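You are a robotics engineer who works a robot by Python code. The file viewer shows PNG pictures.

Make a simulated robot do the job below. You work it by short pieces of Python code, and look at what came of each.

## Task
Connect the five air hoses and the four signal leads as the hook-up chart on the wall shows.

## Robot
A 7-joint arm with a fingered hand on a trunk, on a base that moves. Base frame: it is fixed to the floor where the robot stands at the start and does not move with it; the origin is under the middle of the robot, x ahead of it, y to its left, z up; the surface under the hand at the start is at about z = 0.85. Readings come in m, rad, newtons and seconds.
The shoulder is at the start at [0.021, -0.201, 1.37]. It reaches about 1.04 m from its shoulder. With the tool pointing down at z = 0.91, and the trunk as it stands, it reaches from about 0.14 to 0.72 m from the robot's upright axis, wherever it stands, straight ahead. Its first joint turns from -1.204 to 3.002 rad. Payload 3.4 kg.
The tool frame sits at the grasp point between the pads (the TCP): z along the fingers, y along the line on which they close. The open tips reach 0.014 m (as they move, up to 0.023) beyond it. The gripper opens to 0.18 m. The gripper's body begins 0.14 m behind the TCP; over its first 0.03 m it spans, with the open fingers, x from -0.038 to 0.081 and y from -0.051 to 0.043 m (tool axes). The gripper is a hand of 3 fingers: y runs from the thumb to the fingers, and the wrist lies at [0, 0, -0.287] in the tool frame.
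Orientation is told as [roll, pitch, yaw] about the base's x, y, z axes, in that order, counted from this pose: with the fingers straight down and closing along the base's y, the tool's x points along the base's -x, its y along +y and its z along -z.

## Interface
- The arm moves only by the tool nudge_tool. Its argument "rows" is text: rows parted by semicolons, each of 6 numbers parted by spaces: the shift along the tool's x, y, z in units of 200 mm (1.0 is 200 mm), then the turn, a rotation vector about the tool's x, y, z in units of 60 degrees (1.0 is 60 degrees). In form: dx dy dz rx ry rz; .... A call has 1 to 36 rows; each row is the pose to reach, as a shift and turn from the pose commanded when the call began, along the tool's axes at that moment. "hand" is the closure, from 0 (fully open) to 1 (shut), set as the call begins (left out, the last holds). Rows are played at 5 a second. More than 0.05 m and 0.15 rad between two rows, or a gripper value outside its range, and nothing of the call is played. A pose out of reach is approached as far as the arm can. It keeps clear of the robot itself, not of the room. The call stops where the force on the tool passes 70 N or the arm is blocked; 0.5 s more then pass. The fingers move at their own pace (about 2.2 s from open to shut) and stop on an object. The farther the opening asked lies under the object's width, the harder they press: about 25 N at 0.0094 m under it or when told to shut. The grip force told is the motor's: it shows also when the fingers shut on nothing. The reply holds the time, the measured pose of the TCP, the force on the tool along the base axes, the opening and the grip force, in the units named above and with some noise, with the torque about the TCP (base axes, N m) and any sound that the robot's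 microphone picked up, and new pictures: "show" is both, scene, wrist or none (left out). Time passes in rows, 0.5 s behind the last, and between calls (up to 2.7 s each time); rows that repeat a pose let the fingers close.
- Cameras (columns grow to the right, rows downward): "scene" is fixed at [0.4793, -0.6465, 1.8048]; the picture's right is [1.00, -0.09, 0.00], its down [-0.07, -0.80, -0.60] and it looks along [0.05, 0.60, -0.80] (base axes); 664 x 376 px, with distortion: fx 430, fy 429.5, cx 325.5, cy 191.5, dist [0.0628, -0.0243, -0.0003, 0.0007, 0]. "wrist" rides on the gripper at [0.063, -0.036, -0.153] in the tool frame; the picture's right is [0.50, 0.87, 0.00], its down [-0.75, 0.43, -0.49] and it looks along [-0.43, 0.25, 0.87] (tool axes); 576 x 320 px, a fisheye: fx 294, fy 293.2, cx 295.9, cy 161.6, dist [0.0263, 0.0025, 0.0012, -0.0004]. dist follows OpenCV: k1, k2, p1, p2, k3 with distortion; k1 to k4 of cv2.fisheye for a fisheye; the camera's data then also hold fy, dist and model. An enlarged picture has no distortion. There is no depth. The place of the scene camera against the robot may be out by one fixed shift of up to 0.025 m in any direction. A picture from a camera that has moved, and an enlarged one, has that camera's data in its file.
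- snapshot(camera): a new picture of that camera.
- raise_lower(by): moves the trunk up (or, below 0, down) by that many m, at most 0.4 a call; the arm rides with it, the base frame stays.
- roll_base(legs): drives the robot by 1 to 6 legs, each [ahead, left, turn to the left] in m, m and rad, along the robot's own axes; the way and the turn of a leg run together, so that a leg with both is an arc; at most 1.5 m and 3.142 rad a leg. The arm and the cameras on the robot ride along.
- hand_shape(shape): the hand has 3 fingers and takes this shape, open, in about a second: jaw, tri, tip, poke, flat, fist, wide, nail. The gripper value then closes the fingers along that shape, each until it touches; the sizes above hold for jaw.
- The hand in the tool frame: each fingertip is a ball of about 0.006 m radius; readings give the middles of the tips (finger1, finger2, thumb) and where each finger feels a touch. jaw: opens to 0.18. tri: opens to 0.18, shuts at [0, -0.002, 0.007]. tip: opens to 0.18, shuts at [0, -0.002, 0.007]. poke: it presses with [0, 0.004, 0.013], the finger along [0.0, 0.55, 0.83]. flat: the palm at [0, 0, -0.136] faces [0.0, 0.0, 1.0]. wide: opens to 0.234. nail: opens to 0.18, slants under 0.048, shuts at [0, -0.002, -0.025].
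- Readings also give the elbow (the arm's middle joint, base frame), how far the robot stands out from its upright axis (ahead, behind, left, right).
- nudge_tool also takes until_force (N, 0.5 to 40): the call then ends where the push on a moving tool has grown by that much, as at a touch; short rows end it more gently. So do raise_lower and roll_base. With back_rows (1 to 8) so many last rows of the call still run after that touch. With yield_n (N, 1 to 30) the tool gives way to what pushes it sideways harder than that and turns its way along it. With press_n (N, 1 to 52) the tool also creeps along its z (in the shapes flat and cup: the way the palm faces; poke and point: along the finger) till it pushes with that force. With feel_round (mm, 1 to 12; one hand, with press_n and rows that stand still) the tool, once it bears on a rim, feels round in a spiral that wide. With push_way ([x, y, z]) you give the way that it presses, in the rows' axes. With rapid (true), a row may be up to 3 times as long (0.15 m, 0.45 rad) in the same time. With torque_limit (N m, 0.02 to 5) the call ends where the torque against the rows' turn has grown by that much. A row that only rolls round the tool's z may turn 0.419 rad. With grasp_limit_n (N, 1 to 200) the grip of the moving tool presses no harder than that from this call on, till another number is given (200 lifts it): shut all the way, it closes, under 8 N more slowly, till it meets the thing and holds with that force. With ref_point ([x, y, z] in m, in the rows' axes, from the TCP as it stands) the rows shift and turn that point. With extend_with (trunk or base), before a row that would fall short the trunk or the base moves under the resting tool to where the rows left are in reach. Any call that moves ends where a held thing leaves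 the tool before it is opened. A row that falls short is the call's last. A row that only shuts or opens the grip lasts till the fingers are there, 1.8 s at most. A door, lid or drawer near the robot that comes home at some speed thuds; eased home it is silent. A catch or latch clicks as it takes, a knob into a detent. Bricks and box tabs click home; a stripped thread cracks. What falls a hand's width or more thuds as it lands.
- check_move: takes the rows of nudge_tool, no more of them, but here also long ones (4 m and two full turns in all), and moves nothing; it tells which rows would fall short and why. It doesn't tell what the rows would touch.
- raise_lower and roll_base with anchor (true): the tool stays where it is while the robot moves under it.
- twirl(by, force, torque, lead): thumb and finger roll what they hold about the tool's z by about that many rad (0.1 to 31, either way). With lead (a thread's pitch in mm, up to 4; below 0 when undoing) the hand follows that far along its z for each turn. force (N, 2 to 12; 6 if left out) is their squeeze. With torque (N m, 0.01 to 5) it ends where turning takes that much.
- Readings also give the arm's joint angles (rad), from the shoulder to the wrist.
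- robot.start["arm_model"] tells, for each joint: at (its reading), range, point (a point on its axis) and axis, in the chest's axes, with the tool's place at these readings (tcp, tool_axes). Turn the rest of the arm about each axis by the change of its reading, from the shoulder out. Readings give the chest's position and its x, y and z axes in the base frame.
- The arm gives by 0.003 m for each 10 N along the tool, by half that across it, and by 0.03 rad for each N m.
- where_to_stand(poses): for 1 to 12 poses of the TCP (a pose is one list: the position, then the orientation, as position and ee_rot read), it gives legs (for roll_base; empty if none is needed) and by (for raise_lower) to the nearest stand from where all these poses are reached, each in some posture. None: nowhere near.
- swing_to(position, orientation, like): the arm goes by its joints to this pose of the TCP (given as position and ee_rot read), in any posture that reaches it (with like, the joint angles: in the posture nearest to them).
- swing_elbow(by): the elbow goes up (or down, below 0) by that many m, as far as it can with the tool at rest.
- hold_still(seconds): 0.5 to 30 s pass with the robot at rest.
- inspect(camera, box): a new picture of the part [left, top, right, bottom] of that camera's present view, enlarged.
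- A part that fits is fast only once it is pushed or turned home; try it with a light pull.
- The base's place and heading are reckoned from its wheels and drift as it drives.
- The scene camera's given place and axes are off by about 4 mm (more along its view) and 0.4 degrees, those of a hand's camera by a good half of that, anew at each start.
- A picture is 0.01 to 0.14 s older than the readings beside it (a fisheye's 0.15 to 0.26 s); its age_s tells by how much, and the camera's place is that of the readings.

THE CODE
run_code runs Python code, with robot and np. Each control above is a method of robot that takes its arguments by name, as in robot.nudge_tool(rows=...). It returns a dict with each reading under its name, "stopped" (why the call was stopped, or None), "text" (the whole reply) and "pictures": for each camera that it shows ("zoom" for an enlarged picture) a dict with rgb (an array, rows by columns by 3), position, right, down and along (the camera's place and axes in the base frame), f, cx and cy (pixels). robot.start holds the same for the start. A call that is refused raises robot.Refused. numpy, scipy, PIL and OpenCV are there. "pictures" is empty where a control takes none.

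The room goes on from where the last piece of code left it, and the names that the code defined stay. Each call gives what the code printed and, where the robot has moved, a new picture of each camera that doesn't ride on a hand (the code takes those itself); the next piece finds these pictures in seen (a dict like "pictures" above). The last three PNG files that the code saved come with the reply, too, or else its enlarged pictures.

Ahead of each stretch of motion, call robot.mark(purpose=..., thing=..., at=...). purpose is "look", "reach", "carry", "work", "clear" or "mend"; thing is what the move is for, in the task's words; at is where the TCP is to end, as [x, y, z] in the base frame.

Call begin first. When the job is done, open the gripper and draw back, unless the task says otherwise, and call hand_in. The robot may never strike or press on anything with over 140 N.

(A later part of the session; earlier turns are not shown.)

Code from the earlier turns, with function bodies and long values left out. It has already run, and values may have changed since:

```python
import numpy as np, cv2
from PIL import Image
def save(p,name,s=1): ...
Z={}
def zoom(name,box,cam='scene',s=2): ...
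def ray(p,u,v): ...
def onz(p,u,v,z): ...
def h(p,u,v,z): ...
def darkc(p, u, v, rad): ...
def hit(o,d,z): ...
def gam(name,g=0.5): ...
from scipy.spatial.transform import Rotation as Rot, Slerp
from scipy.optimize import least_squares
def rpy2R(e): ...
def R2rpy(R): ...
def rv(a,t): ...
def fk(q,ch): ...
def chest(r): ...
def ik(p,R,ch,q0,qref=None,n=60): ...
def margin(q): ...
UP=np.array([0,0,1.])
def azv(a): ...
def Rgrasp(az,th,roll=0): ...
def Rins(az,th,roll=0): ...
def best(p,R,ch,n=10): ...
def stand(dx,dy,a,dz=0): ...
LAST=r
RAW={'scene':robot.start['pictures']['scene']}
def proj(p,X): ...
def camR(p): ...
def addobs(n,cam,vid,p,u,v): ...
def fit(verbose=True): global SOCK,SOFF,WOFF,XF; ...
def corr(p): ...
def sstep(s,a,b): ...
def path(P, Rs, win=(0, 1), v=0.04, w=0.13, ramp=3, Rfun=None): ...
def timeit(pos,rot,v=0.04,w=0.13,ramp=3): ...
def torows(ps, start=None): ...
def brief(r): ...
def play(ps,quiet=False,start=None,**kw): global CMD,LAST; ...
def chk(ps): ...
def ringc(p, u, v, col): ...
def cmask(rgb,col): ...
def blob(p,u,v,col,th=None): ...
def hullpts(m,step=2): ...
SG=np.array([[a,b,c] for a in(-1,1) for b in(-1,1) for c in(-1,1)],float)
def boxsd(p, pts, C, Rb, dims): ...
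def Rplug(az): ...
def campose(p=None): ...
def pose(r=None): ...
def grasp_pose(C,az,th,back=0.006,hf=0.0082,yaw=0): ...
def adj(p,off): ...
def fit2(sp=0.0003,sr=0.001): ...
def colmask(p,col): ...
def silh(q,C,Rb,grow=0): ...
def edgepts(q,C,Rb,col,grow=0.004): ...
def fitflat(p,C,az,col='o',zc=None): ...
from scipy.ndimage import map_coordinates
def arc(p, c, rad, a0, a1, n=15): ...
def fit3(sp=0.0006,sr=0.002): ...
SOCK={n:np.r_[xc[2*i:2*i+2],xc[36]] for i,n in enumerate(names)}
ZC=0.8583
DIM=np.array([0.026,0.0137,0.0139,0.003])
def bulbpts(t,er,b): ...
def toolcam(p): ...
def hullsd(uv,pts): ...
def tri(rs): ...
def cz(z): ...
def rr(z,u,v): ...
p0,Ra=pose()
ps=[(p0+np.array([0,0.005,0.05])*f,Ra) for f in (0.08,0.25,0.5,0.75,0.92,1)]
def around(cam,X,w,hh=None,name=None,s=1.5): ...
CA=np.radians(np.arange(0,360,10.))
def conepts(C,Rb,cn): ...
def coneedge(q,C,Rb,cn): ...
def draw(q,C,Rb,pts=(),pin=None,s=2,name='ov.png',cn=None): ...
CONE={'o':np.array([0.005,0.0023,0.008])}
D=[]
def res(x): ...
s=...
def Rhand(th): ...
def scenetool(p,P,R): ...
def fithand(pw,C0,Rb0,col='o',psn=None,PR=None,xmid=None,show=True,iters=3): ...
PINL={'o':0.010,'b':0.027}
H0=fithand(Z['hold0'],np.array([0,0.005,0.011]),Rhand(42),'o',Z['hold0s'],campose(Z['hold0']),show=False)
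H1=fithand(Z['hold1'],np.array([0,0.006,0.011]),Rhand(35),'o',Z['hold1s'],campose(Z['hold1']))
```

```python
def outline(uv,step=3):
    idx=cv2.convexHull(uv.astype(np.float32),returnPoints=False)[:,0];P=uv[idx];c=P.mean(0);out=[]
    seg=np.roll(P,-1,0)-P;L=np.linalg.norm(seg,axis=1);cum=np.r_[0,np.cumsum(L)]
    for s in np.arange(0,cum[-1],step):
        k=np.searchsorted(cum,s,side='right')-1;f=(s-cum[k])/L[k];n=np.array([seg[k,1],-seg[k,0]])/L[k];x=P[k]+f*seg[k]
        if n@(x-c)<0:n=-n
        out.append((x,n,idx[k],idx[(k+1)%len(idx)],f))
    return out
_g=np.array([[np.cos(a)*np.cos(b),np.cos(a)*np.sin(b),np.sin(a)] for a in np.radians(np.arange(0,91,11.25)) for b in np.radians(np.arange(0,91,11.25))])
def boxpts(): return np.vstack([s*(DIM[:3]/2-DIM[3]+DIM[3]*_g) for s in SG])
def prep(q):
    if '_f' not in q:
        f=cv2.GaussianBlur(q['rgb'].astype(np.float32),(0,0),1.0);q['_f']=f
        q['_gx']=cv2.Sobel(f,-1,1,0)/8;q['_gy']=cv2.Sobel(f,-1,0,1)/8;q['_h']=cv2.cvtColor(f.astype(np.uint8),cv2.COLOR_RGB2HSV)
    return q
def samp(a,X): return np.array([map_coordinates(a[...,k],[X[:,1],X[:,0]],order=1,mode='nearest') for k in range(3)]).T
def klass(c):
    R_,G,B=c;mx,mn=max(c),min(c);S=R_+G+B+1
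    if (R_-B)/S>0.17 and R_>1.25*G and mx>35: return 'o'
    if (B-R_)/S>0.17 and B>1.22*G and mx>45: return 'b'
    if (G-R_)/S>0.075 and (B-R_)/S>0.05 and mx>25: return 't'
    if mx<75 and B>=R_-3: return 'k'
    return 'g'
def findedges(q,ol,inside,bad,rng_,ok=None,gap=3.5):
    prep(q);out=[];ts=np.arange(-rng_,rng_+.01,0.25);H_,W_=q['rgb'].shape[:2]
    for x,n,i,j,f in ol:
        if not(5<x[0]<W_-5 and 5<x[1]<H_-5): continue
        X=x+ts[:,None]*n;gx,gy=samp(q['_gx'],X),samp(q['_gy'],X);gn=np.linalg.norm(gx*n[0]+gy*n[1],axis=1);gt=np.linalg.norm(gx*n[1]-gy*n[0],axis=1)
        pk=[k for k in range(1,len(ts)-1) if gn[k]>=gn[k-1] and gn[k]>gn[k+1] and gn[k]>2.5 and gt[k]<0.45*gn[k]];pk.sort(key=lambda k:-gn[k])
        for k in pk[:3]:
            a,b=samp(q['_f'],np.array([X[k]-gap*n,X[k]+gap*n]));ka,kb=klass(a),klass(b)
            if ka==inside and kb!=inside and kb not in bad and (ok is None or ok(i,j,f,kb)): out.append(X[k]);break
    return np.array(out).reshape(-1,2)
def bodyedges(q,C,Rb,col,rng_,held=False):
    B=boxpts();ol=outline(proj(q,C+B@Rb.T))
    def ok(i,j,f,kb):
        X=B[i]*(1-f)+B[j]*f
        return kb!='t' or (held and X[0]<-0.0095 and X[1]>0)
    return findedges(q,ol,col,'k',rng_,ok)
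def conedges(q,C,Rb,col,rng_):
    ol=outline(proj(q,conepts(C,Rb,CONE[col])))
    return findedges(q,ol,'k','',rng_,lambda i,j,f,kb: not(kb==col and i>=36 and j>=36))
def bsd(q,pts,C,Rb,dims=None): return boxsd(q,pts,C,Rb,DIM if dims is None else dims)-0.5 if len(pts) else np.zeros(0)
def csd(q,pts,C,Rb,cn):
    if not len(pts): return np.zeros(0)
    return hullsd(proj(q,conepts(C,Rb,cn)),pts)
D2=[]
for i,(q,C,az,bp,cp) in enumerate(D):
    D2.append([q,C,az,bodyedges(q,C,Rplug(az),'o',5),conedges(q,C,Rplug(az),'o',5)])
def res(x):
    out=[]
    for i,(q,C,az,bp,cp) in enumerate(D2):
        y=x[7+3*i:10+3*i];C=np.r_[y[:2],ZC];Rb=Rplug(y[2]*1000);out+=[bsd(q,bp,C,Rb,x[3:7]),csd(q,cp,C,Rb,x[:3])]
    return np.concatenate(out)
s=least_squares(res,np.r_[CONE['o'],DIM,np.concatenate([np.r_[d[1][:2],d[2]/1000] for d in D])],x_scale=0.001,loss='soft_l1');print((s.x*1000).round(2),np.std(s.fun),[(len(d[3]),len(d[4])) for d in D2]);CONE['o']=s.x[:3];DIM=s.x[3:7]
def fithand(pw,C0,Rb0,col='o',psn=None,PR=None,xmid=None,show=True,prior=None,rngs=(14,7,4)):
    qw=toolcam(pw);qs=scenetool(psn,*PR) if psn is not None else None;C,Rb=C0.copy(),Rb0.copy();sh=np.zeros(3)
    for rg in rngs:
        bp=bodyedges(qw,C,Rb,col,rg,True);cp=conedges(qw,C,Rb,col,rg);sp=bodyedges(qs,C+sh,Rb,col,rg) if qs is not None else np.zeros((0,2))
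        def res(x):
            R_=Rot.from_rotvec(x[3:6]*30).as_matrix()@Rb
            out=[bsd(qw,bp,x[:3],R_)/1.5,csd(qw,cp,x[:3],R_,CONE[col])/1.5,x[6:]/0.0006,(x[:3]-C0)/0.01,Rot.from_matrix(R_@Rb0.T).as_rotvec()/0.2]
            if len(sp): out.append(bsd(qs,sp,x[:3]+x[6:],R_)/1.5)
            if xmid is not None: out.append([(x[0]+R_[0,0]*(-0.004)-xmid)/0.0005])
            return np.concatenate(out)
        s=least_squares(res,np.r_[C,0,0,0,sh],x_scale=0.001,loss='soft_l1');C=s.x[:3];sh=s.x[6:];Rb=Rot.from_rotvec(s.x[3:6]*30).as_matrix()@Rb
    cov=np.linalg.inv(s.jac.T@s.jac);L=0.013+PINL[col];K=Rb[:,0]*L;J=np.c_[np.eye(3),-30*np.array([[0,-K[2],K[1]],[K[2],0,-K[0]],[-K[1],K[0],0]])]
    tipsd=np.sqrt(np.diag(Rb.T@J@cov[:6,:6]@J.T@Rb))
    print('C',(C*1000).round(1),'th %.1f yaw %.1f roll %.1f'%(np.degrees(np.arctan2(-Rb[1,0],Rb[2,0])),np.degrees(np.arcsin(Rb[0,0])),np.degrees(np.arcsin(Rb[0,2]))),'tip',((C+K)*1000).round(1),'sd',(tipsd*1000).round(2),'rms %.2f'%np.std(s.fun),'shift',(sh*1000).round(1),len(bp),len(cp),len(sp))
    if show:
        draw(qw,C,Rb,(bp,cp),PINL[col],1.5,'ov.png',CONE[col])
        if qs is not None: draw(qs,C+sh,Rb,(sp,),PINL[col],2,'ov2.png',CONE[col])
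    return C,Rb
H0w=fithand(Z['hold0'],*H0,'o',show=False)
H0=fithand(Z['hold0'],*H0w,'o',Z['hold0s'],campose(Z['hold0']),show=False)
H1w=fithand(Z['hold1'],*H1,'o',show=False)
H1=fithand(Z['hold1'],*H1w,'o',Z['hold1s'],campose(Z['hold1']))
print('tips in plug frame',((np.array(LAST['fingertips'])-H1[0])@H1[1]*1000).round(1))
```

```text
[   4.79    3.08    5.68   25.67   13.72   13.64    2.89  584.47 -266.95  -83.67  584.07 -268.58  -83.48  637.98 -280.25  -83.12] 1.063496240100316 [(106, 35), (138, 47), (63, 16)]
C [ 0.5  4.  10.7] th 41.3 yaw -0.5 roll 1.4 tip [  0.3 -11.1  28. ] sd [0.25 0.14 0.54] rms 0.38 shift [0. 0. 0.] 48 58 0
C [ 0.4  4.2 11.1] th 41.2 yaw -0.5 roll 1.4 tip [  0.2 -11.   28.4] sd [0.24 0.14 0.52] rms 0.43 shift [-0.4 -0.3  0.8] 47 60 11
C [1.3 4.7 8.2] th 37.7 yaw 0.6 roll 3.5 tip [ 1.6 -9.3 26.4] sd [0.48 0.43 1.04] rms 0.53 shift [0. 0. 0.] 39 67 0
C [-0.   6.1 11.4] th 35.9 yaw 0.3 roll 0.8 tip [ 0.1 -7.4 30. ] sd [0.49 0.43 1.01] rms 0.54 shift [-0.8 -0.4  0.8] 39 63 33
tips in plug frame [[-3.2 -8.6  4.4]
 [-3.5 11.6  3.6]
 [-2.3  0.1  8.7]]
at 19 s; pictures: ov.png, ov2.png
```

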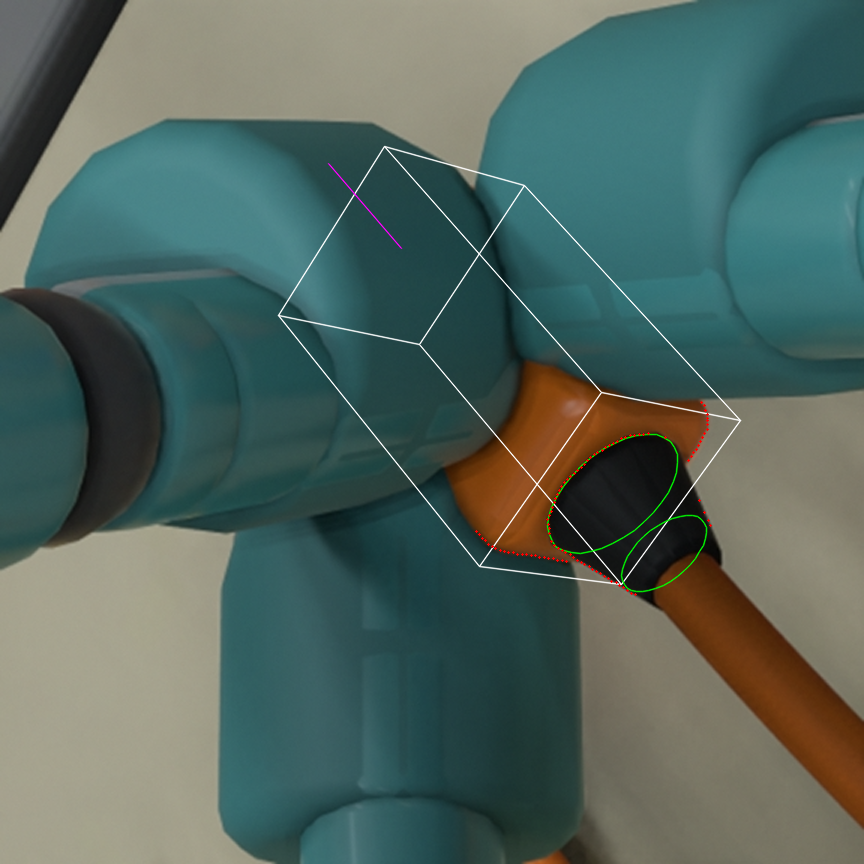

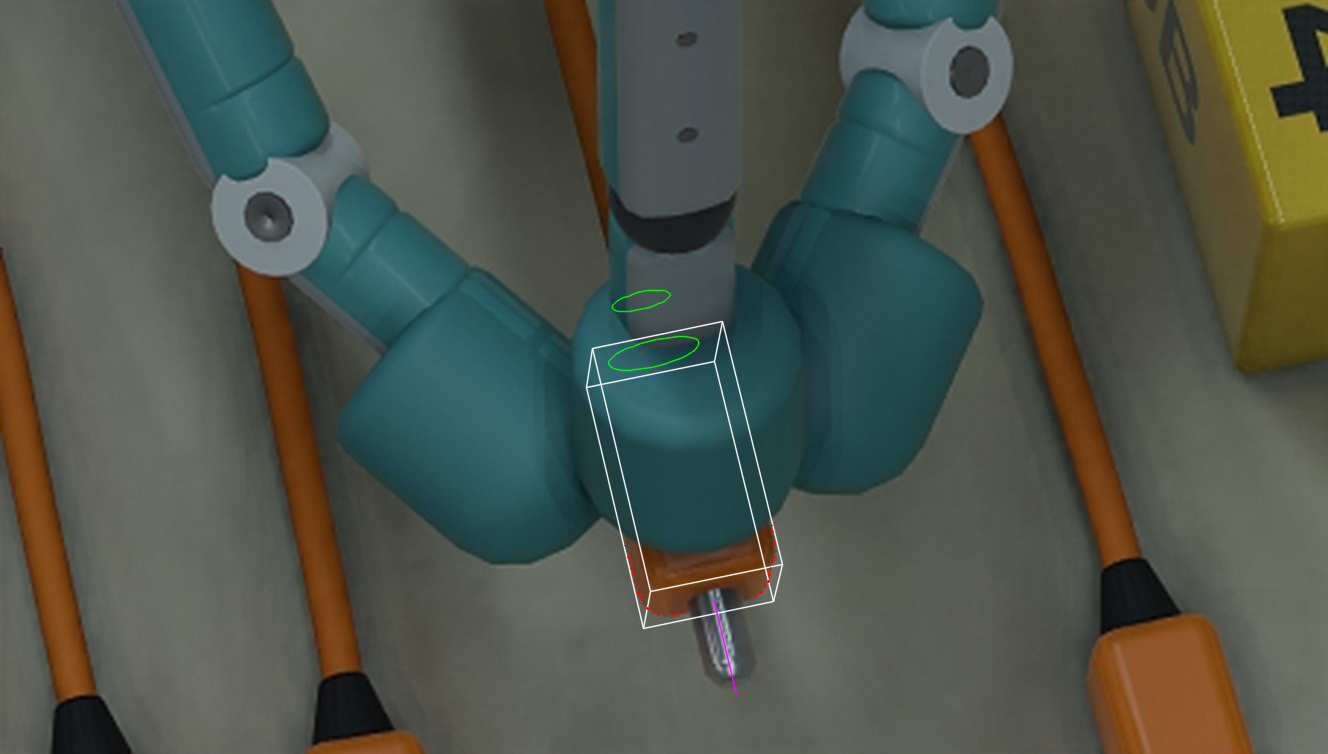

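```python
RC={'o':0.0019,'b':0.003}
def juncpts(C,Rb,cn,rc): return C+(np.c_[0*CA,np.cos(CA),np.sin(CA)]*rc-[0.013+cn[2],0,0])@Rb.T
def juncedges(q,C,Rb,col,rng_):
    uv=proj(q,juncpts(C,Rb,CONE[col],RC[col]));ax=np.diff(proj(q,C+np.array([[-0.021,0,0],[-0.015,0,0]])@Rb.T),axis=0)[0];ax/=np.linalg.norm(ax)
    ol=[o for o in outline(uv,2) if o[1]@ax>0.25]
    return findedges(q,ol,col,'gt',rng_,gap=3)
def jsd(q,pts,C,Rb,cn,rc): return hullsd(proj(q,juncpts(C,Rb,cn,rc)),pts) if len(pts) else np.zeros(0)
def calib(D,col,fitdim=True):
    global DIM
    for rg in (9,5,4):
        E=[(bodyedges(q,C,Rplug(az),col,rg),conedges(q,C,Rplug(az),col,rg),juncedges(q,C,Rplug(az),col,rg)) for q,C,az in D]
        def res(x):
            out=[] if fitdim else [(x[4:8]-DIM)/1e-6]
            for i,((q,C,az),(bp,cp,jp)) in enumerate(zip(D,E)):
                y=x[8+3*i:11+3*i];C=np.r_[y[:2],ZC];Rb=Rplug(y[2]*1000);out+=[bsd(q,bp,C,Rb,x[4:8]),csd(q,cp,C,Rb,x[:3]),jsd(q,jp,C,Rb,x[:3],x[3])]
            return np.concatenate(out)
        s=least_squares(res,np.r_[CONE[col],RC[col],DIM,np.concatenate([np.r_[d[1][:2],d[2]/1000] for d in D])],x_scale=0.001,loss='soft_l1')
        CONE[col]=s.x[:3];RC[col]=s.x[3];DIM=s.x[4:8];D=[(d[0],np.r_[s.x[8+3*i:10+3*i],ZC],s.x[10+3*i]*1000) for i,d in enumerate(D)]
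    print((s.x*1000).round(2),np.std(s.fun),[[len(a) for a in e] for e in E]);return D,E
CONE['o']=np.array([0.0049,0.0026,0.0075])
Dc,Ec=calib([d[:3] for d in D2],'o')
draw(Dc[1][0],Dc[1][1],Rplug(Dc[1][2]),Ec[1],0.01,name='cal.png')
def fithand(pw,C0,Rb0,col='o',psn=None,PR=None,xmid=None,show=True,rngs=(14,7,4)):
    qw=toolcam(pw);qs=scenetool(psn,*PR) if psn is not None else None;C,Rb=C0.copy(),Rb0.copy();sh=np.zeros(3)
    for rg in rngs:
        bp=bodyedges(qw,C,Rb,col,rg,True);cp=conedges(qw,C,Rb,col,rg);jp=juncedges(qw,C,Rb,col,rg);sp=bodyedges(qs,C+sh,Rb,col,rg) if qs is not None else np.zeros((0,2))
        def res(x):
            R_=Rot.from_rotvec(x[3:6]*30).as_matrix()@Rb
            out=[bsd(qw,bp,x[:3],R_)/1.5,csd(qw,cp,x[:3],R_,CONE[col])/1.5,jsd(qw,jp,x[:3],R_,CONE[col],RC[col])/1.5,x[6:]/0.0006,(x[:3]-C0)/0.01,Rot.from_matrix(R_@Rb0.T).as_rotvec()/0.2]
            if len(sp): out.append(bsd(qs,sp,x[:3]+x[6:],R_)/1.5)
            if xmid is not None: out.append([(x[0]+R_[0,0]*(-0.004)-xmid)/0.0005])
            return np.concatenate(out)
        s=least_squares(res,np.r_[C,0,0,0,sh],x_scale=0.001,loss='soft_l1');C=s.x[:3];sh=s.x[6:];Rb=Rot.from_rotvec(s.x[3:6]*30).as_matrix()@Rb
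    cov=np.linalg.inv(s.jac.T@s.jac);L=0.013+PINL[col];K=Rb[:,0]*L;J=np.c_[np.eye(3),-30*np.array([[0,-K[2],K[1]],[K[2],0,-K[0]],[-K[1],K[0],0]])]
    tipsd=np.sqrt(np.diag(Rb.T@J@cov[:6,:6]@J.T@Rb))
    print('C',(C*1000).round(1),'th %.1f yaw %.1f roll %.1f'%(np.degrees(np.arctan2(-Rb[1,0],Rb[2,0])),np.degrees(np.arcsin(Rb[0,0])),np.degrees(np.arcsin(Rb[0,2]))),'tip',((C+K)*1000).round(1),'sd',(tipsd*1000).round(2),'rms %.2f'%np.std(s.fun),'shift',(sh*1000).round(1),len(bp),len(cp),len(jp),len(sp))
    if show:
        draw(qw,C,Rb,(bp,cp,jp),PINL[col],1.5,'ov.png',CONE[col])
        if qs is not None: draw(qs,C+sh,Rb,(sp,),PINL[col],2,'ov2.png',CONE[col])
    return C,Rb
H0w=fithand(Z['hold0'],*H0,'o',show=False)
H0=fithand(Z['hold0'],*H0w,'o',Z['hold0s'],campose(Z['hold0']),show=False)
H1w=fithand(Z['hold1'],*H1,'o',show=False)
H1=fithand(Z['hold1'],*H1w,'o',Z['hold1s'],campose(Z['hold1']))
print('tips in plug frame',((np.array(LAST['fingertips'])-H1[0])@H1[1]*1000).round(1))
```

```text
[   4.76    2.67    7.18    1.72   25.78   13.75   13.61    2.97  584.48 -266.96  -83.6   584.07 -268.63  -83.41  638.02 -280.24  -83.29] 0.9681401225671784 [[105, 33, 4], [137, 52, 5], [63, 14, 0]]
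C [1.1 3.4 9. ] th 42.2 yaw -0.5 roll 3.8 tip [  0.9 -12.1  26. ] sd [0.26 0.16 0.58] rms 0.70 shift [0. 0. 0.] 46 63 14 0
C [1.  3.5 9.3] th 42.2 yaw -0.5 roll 3.8 tip [  0.8 -12.   26.4] sd [0.3  0.18 0.72] rms 0.78 shift [-0.9 -0.4  2.1] 46 66 12 12
C [2.3 3.9 6.2] th 38.8 yaw 1.4 roll 4.7 tip [  2.8 -10.5  24.2] sd [0.3  0.28 0.65] rms 0.56 shift [0. 0. 0.] 40 72 19 0
C [2.2 3.9 6.3] th 38.7 yaw 1.3 roll 4.8 tip [  2.7 -10.5  24.3] sd [0.3  0.28 0.65] rms 0.62 shift [-1.9 -0.  -0.2] 41 71 20 1
tips in plug frame [[-0.3 -6.4  0.2]
 [-0.9 13.6 -2. ]
 [ 0.6  2.5  3.8]]
at 19 s; pictures: cal.png, ov.png, ov2.png
```

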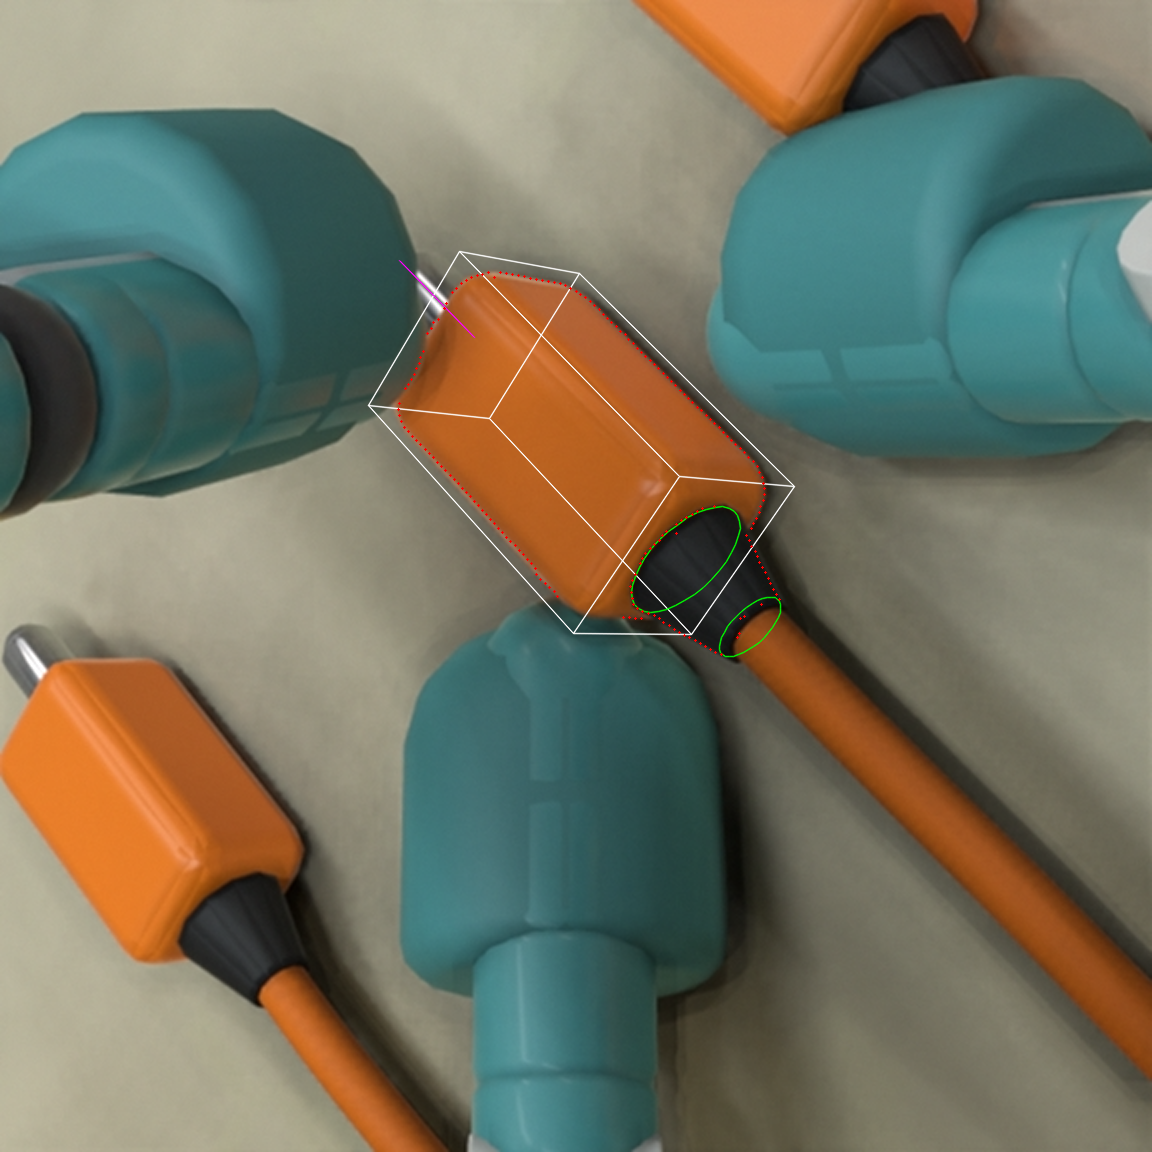

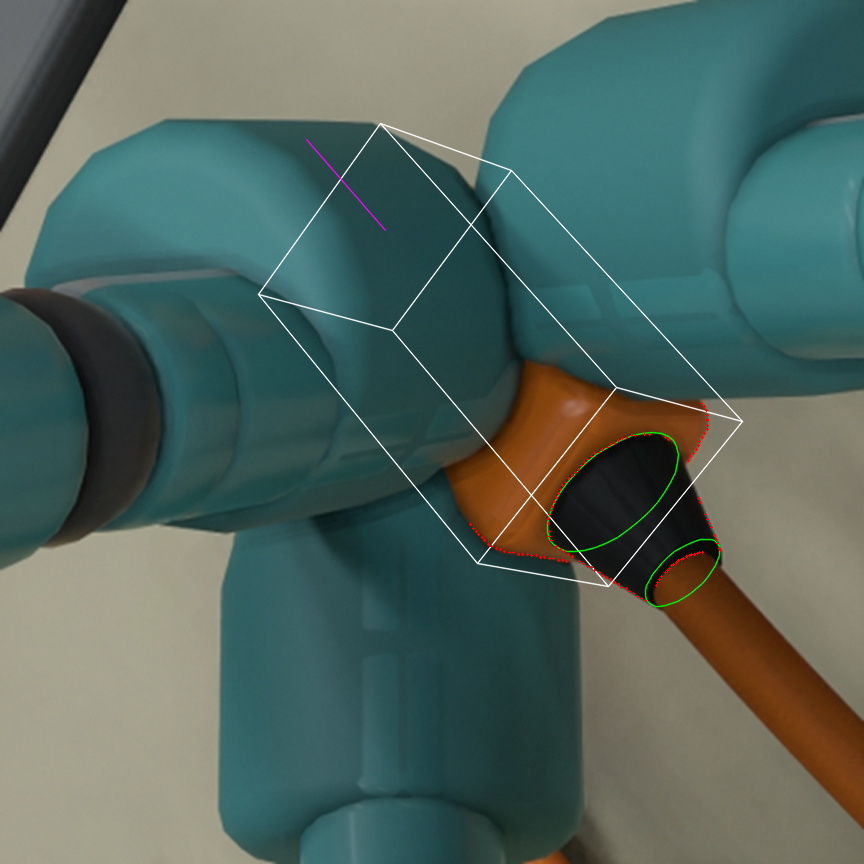

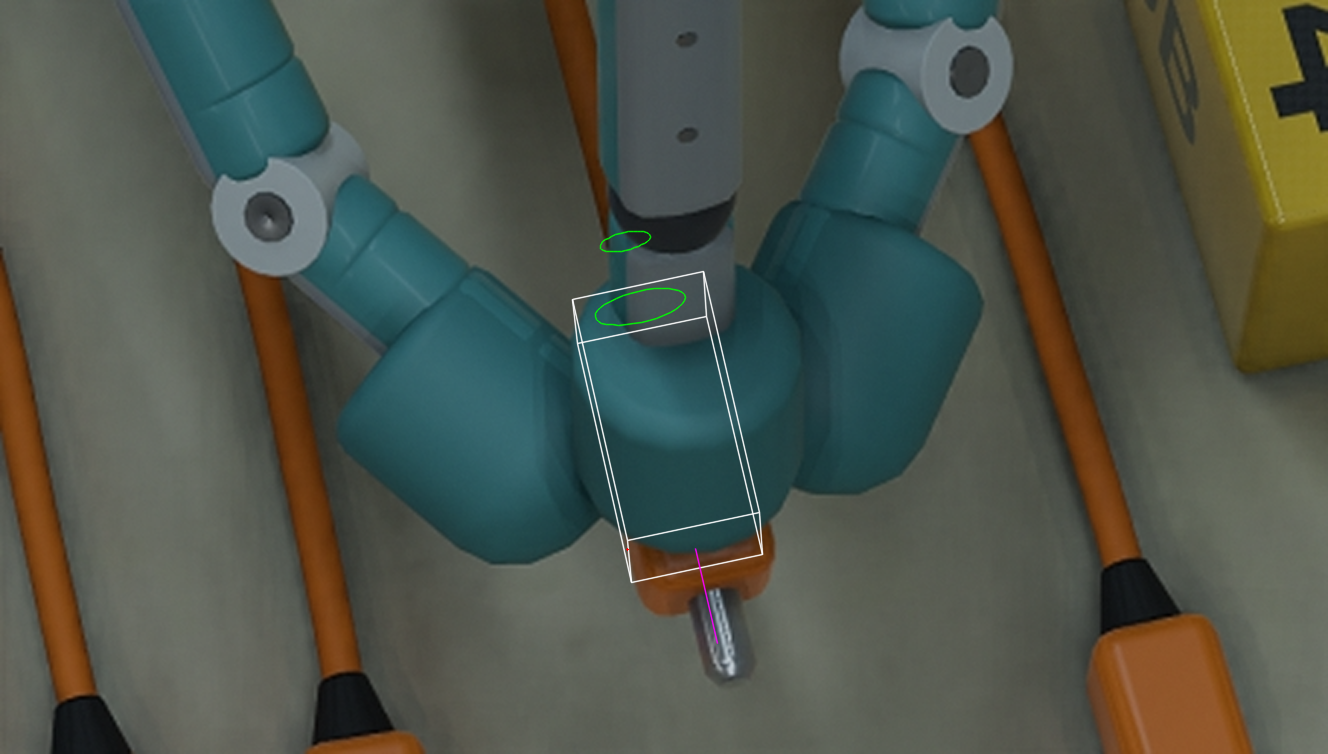

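```python
def klass(c):
    R_,G,B=c;mx,mn=max(c),min(c);S=R_+G+B+1
    if (R_-B)/S>0.17 and R_>1.25*G and mx>45 and R_-B>30: return 'o'
    if (B-R_)/S>0.17 and B>1.22*G and mx>55 and B-R_>35: return 'b'
    if (G-R_)/S>0.075 and (B-R_)/S>0.05 and G-R_>13: return 't'
    if mx<85 and mx-mn<26: return 'k'
    return 'g'
def conedges(q,C,Rb,col,rng_):
    ol=outline(proj(q,conepts(C,Rb,CONE[col])))
    return findedges(q,ol,'k','',rng_,lambda i,j,f,kb: not(kb==col and i>=36 and j>=36),gap=4)
def juncedges(q,C,Rb,col,rng_):
    uv=proj(q,juncpts(C,Rb,CONE[col],RC[col]));ax=np.diff(proj(q,C+np.array([[-0.021,0,0],[-0.015,0,0]])@Rb.T),axis=0)[0];ax/=np.linalg.norm(ax)
    return findedges(q,[o for o in outline(uv,2) if o[1]@ax>0.25],col,'gt',rng_,gap=4)
Dc,Ec=calib(Dc,'o')
draw(Dc[1][0],Dc[1][1],Rplug(Dc[1][2]),Ec[1],0.01,name='cal.png')
g=(np.array([-0.0003,0.0063,0.012]),Rhand(36))
H0w=fithand(Z['hold0'],*H0w,'o',show=False)
H0=fithand(Z['hold0'],np.array([0,0.0045,0.012]),Rhand(42),'o',Z['hold0s'],campose(Z['hold0']),show=False)
H1w=fithand(Z['hold1'],*g,'o',show=False)
H1=fithand(Z['hold1'],*g,'o',Z['hold1s'],campose(Z['hold1']),xmid=-0.0012)
print('tips in plug frame',((np.array(LAST['fingertips'])-H1[0])@H1[1]*1000).round(1))
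```

```text
[   4.89    3.46    7.81    2.05   25.43   13.91   14.74    3.26  584.3  -266.91  -83.94  583.84 -268.6   -83.69  637.87 -280.21  -83.11] 0.8512796273836799 [[86, 42, 16], [95, 33, 18], [59, 19, 7]]
C [ 0.5  5.  11.4] th 37.4 yaw -0.1 roll -1.9 tip [ 0.5 -8.9 29.7] sd [0.38 0.22 0.54] rms 0.54 shift [0. 0. 0.] 33 50 26 0
C [ 0.5  5.1 11.4] th 37.3 yaw -0.1 roll -2.2 tip [ 0.5 -8.9 29.7] sd [0.38 0.22 0.52] rms 0.54 shift [0. 0. 0.] 33 50 26 0
C [-0.8  6.5 12.9] th 36.2 yaw -0.1 roll 1.5 tip [-0.8 -7.  31.4] sd [0.35 0.31 0.6 ] rms 1.01 shift [0. 0. 0.] 39 72 25 0
C [-0.8  6.5 12.8] th 36.3 yaw 0.0 roll 1.4 tip [-0.7 -7.1 31.4] sd [0.26 0.26 0.47] rms 0.86 shift [-0.2  0.  -0.1] 38 70 26 34
tips in plug frame [[-4.1 -9.2  5.8]
 [-4.3 11.   4.8]
 [-3.2 -0.5  9.9]]
at 19 s; pictures: cal.png, ov.png, ov2.png
```

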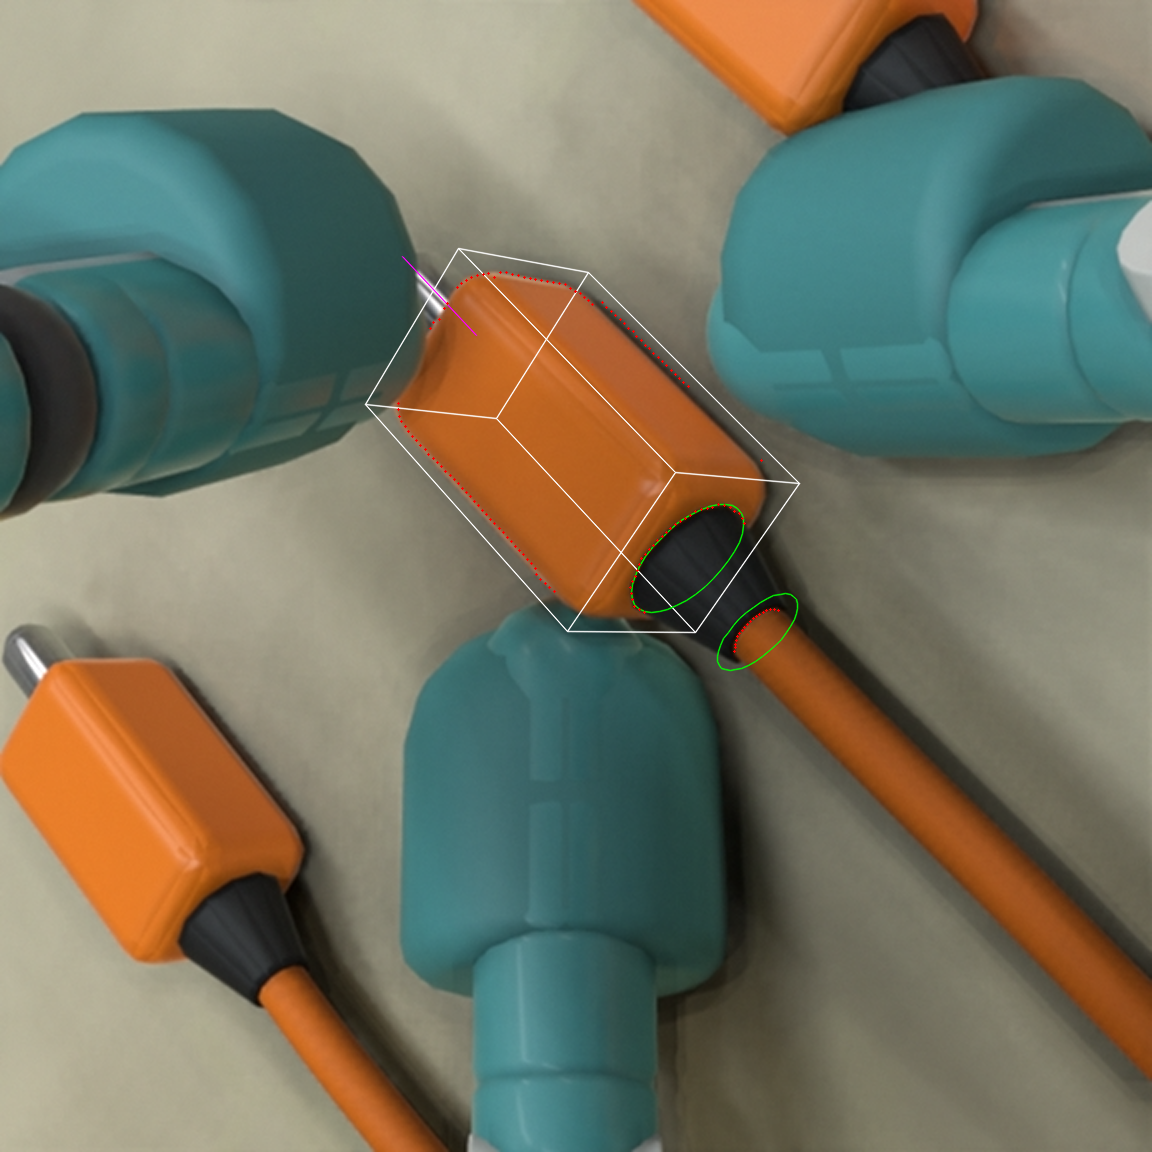

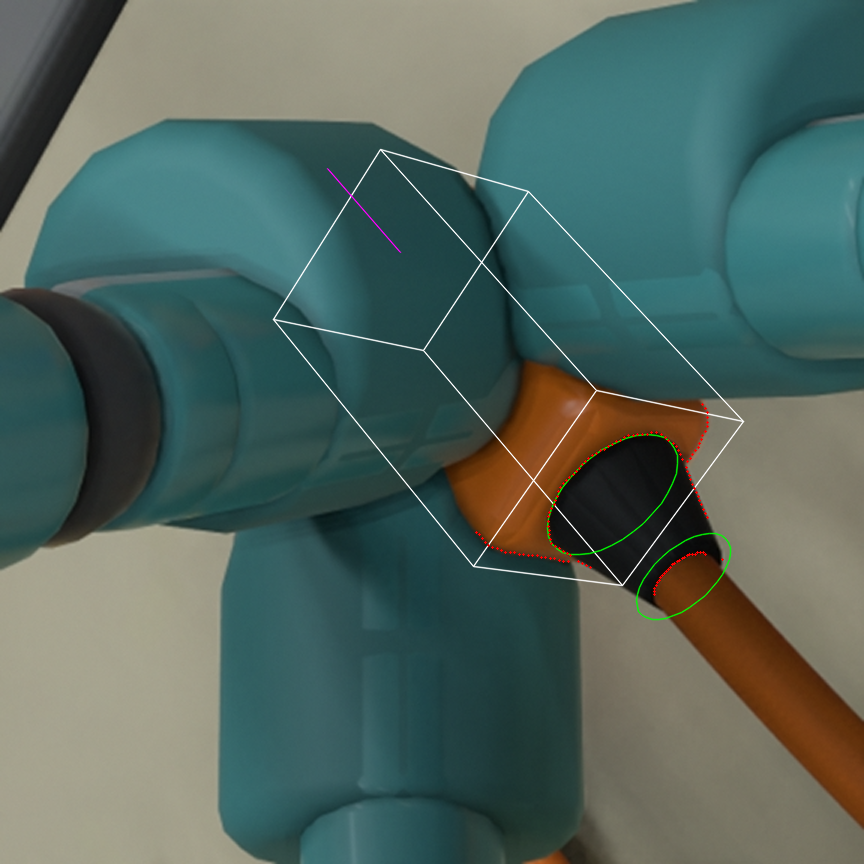

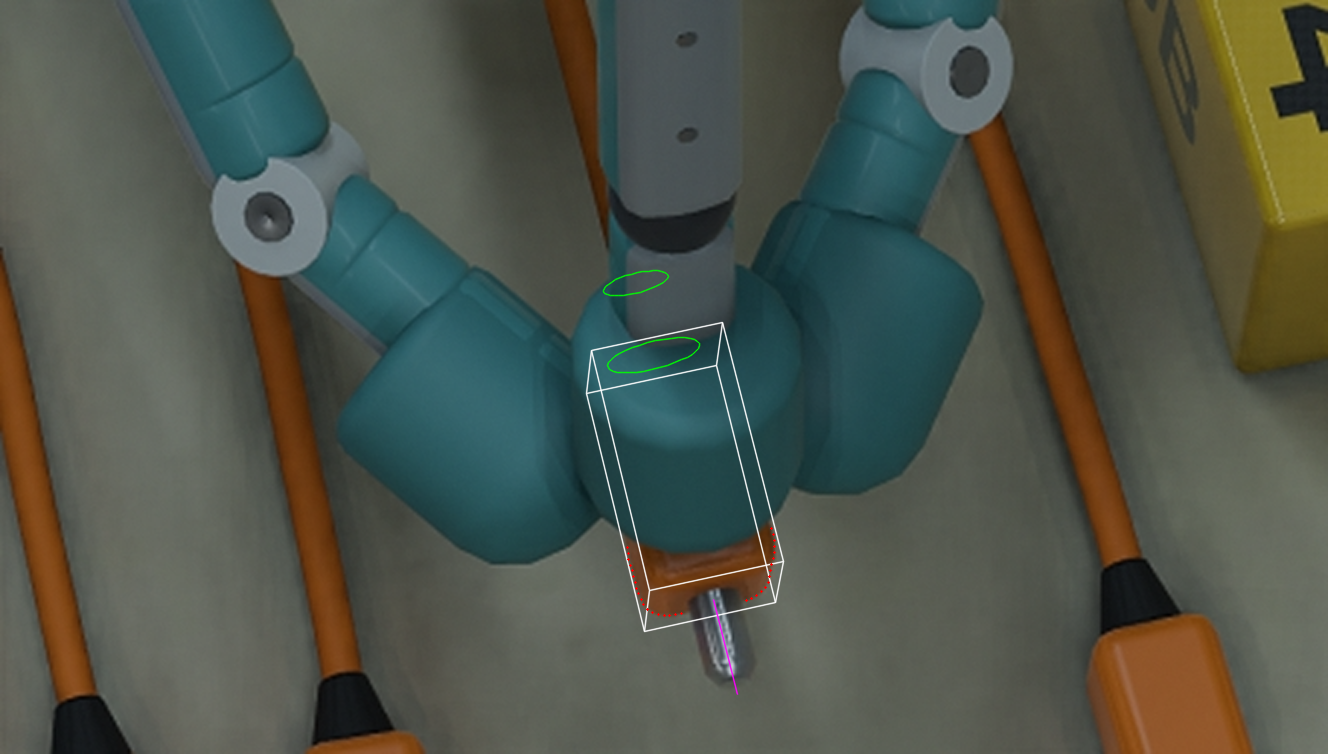

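```python
DIM=np.array([0.0259,0.0138,0.0138,0.003]);CONE['o']=np.array([0.0048,0.0026,0.0077]);RC['o']=0.002
def bodyedges(q,C,Rb,col,rng_,held=False):
    B=boxpts();ol=outline(proj(q,C+B@Rb.T))
    cm=cv2.convexHull(proj(q,conepts(C,Rb,CONE[col])).astype(np.float32))
    ol=[o for o in ol if cv2.pointPolygonTest(cm,(float(o[0][0]),float(o[0][1])),True)<-3]
    def ok(i,j,f,kb):
        X=B[i]*(1-f)+B[j]*f
        return kb!='t' or (held and X[0]<-0.0095 and X[1]>0)
    return findedges(q,ol,col,'',rng_,ok)
C0,az0,_=fitflat(Z['g5'],[0.584,-0.2686],-83)
views=[[corr(Z['g5']),np.r_[C0,ZC],Rplug(az0),False],[corr(Z['g1']),np.r_[0.5844,-0.2669,ZC],Rplug(az0),False],[corr(Z['hold0']),np.r_[0.5838,-0.2680,ZC],Rplug(az0),True]]
P_,R_=campose(Z['hold0']);views[2][1]=np.r_[(P_+R_@np.array([0,0.0045,0.0115]))[:2],ZC]
for rg in (12,6,4):
    E=[(bodyedges(q,C,Rb,'o',rg,hd),conedges(q,C,Rb,'o',rg) if hd else np.array([a for a in conedges(q,C,Rb,'o',rg) if hullsd(proj(q,C+boxpts()@Rb.T),a[None])[0]<-2]),juncedges(q,C,Rb,'o',rg)) for q,C,Rb,hd in views]
    def res(x):
        out=[]
        for i,(v,(bp,cp,jp)) in enumerate(zip(views,E)):
            y=x[4+3*i:7+3*i];C=np.r_[y[:2],ZC];Rb=Rplug(y[2]*1000);out+=[bsd(v[0],bp,C,Rb),csd(v[0],cp,C,Rb,x[:3]),jsd(v[0],jp,C,Rb,x[:3],x[3])]
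        return np.concatenate(out)
    s=least_squares(res,np.r_[CONE['o'],RC['o'],np.concatenate([np.r_[v[1][:2],az0/1000] for v in views])],x_scale=0.001,loss='soft_l1');CONE['o']=s.x[:3];RC['o']=s.x[3]
    for i,v in enumerate(views): v[1]=np.r_[s.x[4+3*i:6+3*i],ZC];v[2]=Rplug(s.x[6+3*i]*1000)
print((s.x*1000).round(2),np.std(s.fun),[[len(a) for a in e] for e in E])
draw(views[2][0],views[2][1],views[2][2],E[2],0.01,1.5,name='cal.png');print('true hold0',R_.T@(views[2][1]-P_),R_.T@views[2][2][:,0])
H0w=fithand(Z['hold0'],np.array([0,0.0045,0.012]),Rhand(42),'o',show=False)
H1w=fithand(Z['hold1'],*g,'o',show=False)
H1=fithand(Z['hold1'],*g,'o',Z['hold1s'],campose(Z['hold1']),xmid=-0.0012)
print('tips in plug frame',((np.array(LAST['fingertips'])-H1[0])@H1[1]*1000).round(1))
```

```text
[   4.91    2.02    7.75    2.01  584.06 -268.56  -83.25  584.44 -266.91  -83.53  584.25 -268.93  -83.28] 0.867036862393325 [[134, 33, 18], [106, 31, 16], [48, 51, 27]]
true hold0 [-0.0002  0.0045  0.0126] [-0.0008 -0.6729  0.7397]
C [-0.3  4.9 13.2] th 41.3 yaw 0.1 roll -0.1 tip [ -0.3 -10.3  30.5] sd [0.27 0.2  0.58] rms 0.55 shift [0. 0. 0.] 49 50 25 0
C [ 0.2  5.8 11. ] th 37.0 yaw 0.9 roll 2.0 tip [ 0.6 -8.1 29.3] sd [0.3  0.28 0.59] rms 0.80 shift [0. 0. 0.] 39 79 26 0
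C [-0.1  6.2 11.8] th 36.4 yaw 0.9 roll 0.7 tip [ 0.3 -7.5 30.3] sd [0.26 0.26 0.49] rms 0.75 shift [-0.8 -0.2  0.4] 40 77 26 34
tips in plug frame [[-3.4 -8.7  4.8]
 [-3.9 11.5  4. ]
 [-2.6  0.   9.1]]
at 19 s; pictures: cal.png, ov.png, ov2.png
```

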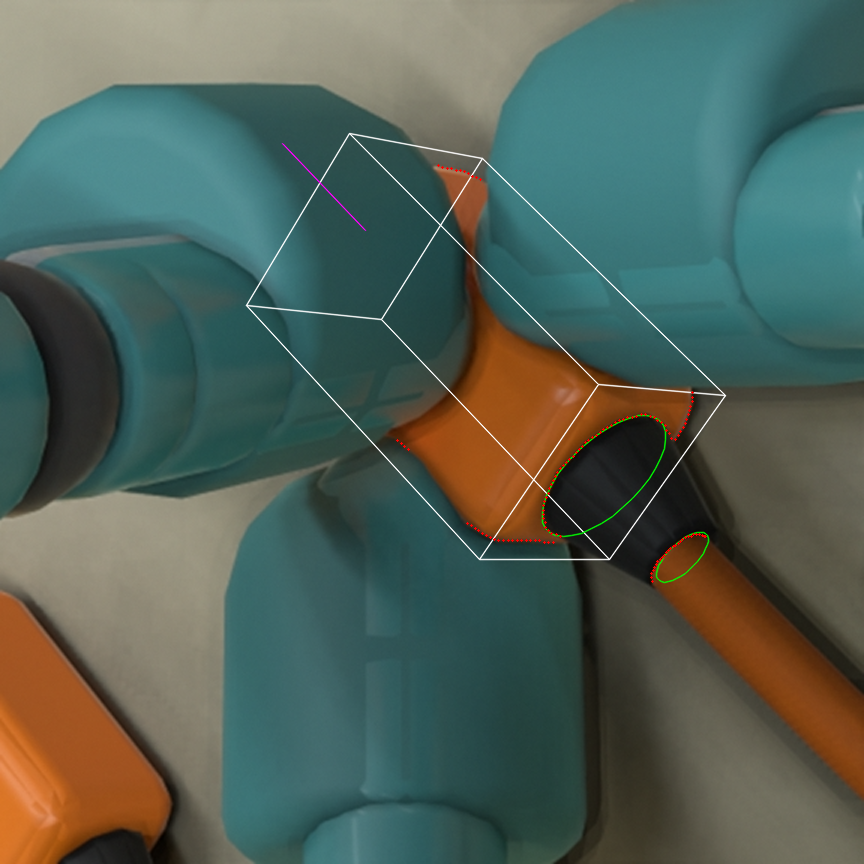

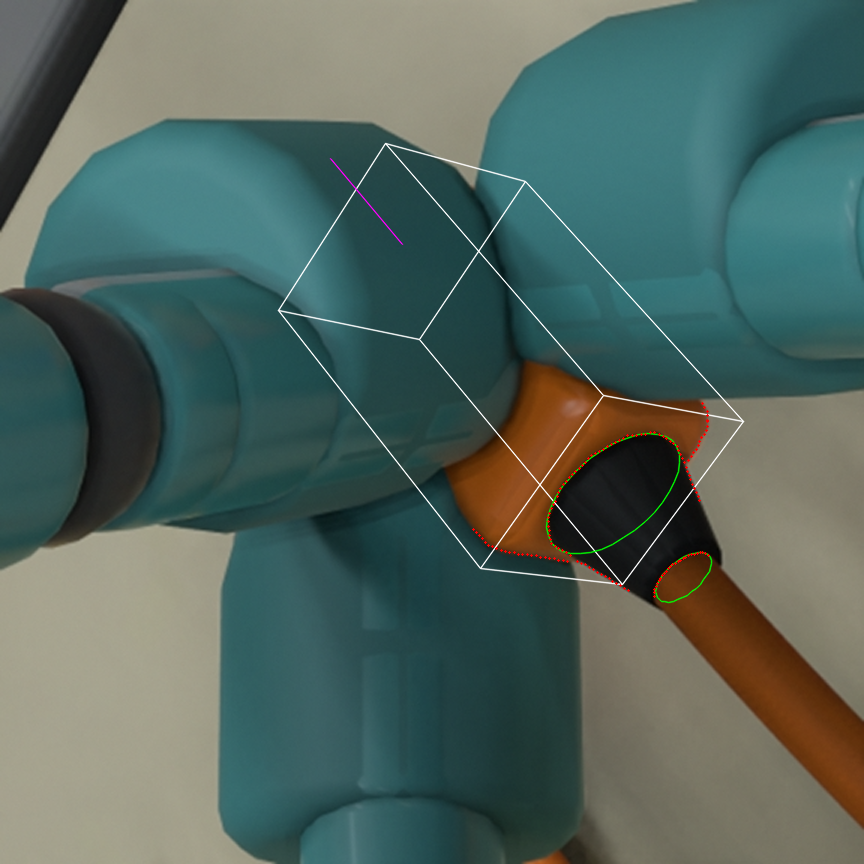

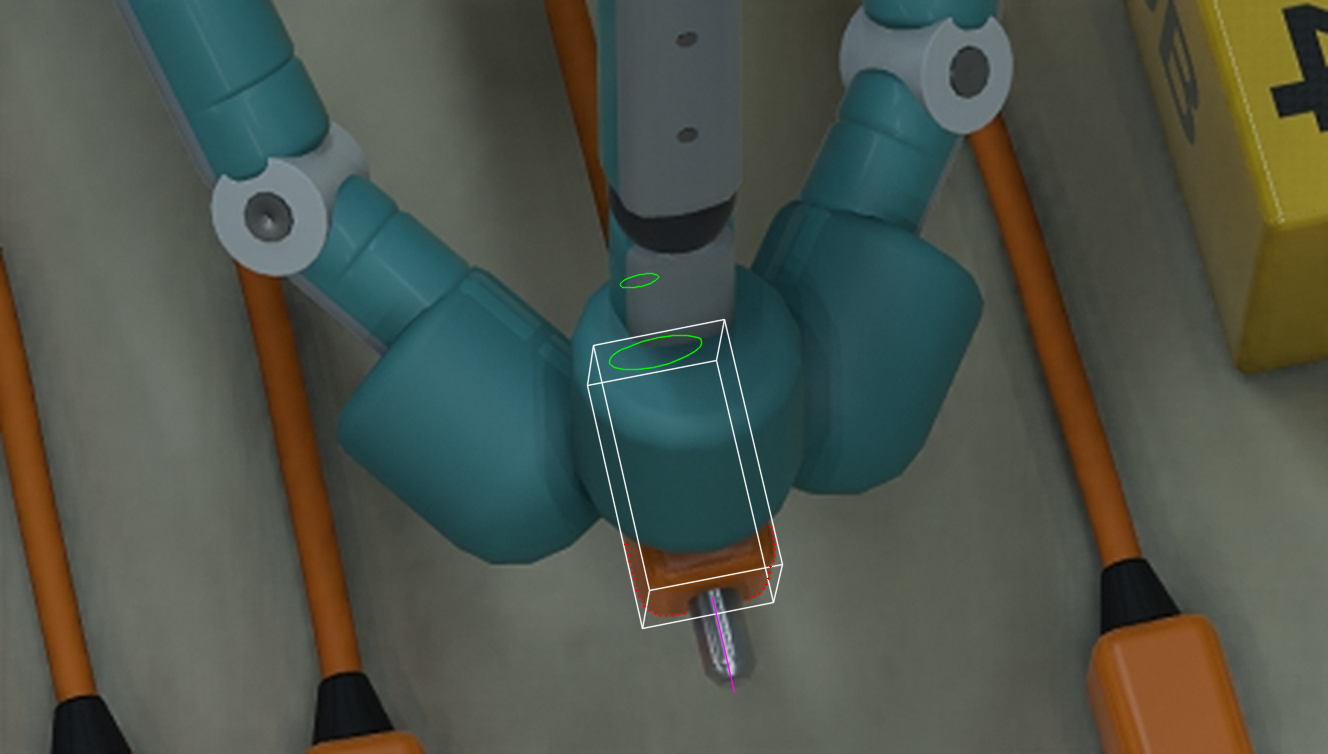

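```python
CONE['o']=np.array([0.00485,0.00265,0.00775]);RC['o']=0.002;PINL['o']=0.009
zoom('g2',[255,100,345,190],'wrist',1.5)
print(np.abs(Z['g2']['rgb'].astype(int)-Z['hold1']['rgb']).mean(),Z['g2']['position'],Z['hold1']['position'])
fithand(Z['g2'],*H1,'o',show=False)
H=fithand(Z['hold1'],*H1,'o',Z['hold1s'],campose(Z['hold1']),xmid=-0.0012,show=False)
def ins_pose(H,col,S,az,gap):
    C,Rb=H;a=azv(az);Rw=np.c_[-UP,np.cross(-a,-UP),-a];R=Rw@Rb.T
    return S+UP*gap-R@(C+Rb[:,0]*(0.013+PINL[col])),R
def sim(ps,q=None):
    q=np.array(LAST['joint angles']) if q is None else q;ch=chest(LAST);out=[]
    for p,R in ps: q,e=ik(p,R,ch,q,qref=q.copy(),n=15);out.append(np.r_[q,e,fk(q,ch)[2][3]])
    return np.array(out)
Pi,Ri=ins_pose(H,'o',SOCK['S1'],97,0.012)
p0,Ra=pose();ps=path([p0,p0+[0.01,0.03,0.07],Pi+[-0.02,-0.02,0.07],Pi],[Ra,Ri],v=0.035,w=0.12);print(Pi);chk(ps);print(sim(ps)[::3].round(2))
```

```text
g2 6.26 times; it has an f, cx and cy of its own 1841.8 261.5 395.6 (576, 576, 3)
4.966607992541152 [ 0.5096 -0.1778  1.051 ] [ 0.5096 -0.1778  1.051 ]
C [ 0.3  5.7 10.9] th 37.2 yaw 0.6 roll 2.2 tip [ 0.5 -7.6 28.4] sd [0.26 0.25 0.5 ] rms 0.47 shift [0. 0. 0.] 39 95 26 0
C [ 0.   6.  11.5] th 36.7 yaw 0.6 roll 0.9 tip [ 0.3 -7.2 29.1] sd [0.25 0.24 0.49] rms 0.48 shift [-0.8 -0.3  0.6] 39 96 25 35
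[ 0.6803 -0.0849  0.9317]
15 every row is in reach
fingertips at the last pose, as now bent (base frame): [[0.671, -0.078, 0.929], [0.69, -0.075, 0.929], [0.68, -0.082, 0.928]]
[[ 0.8   1.03 -1.34  1.84  0.58 -1.9  -0.67  0.    0.31 -0.3   1.22]
 [ 0.86  1.12 -1.17  1.92  0.86 -1.79 -0.77  0.    0.3  -0.32  1.25]
 [ 0.9   1.13 -1.03  1.84  1.17 -1.66 -0.9   0.    0.3  -0.32  1.27]
 [ 0.9   1.08 -0.92  1.64  1.44 -1.53 -1.08  0.    0.31 -0.31  1.26]
 [ 0.86  0.97 -0.82  1.33  1.69 -1.46 -1.35  0.    0.33 -0.29  1.23]]
at 19 s; pictures: scene, g2.png
```

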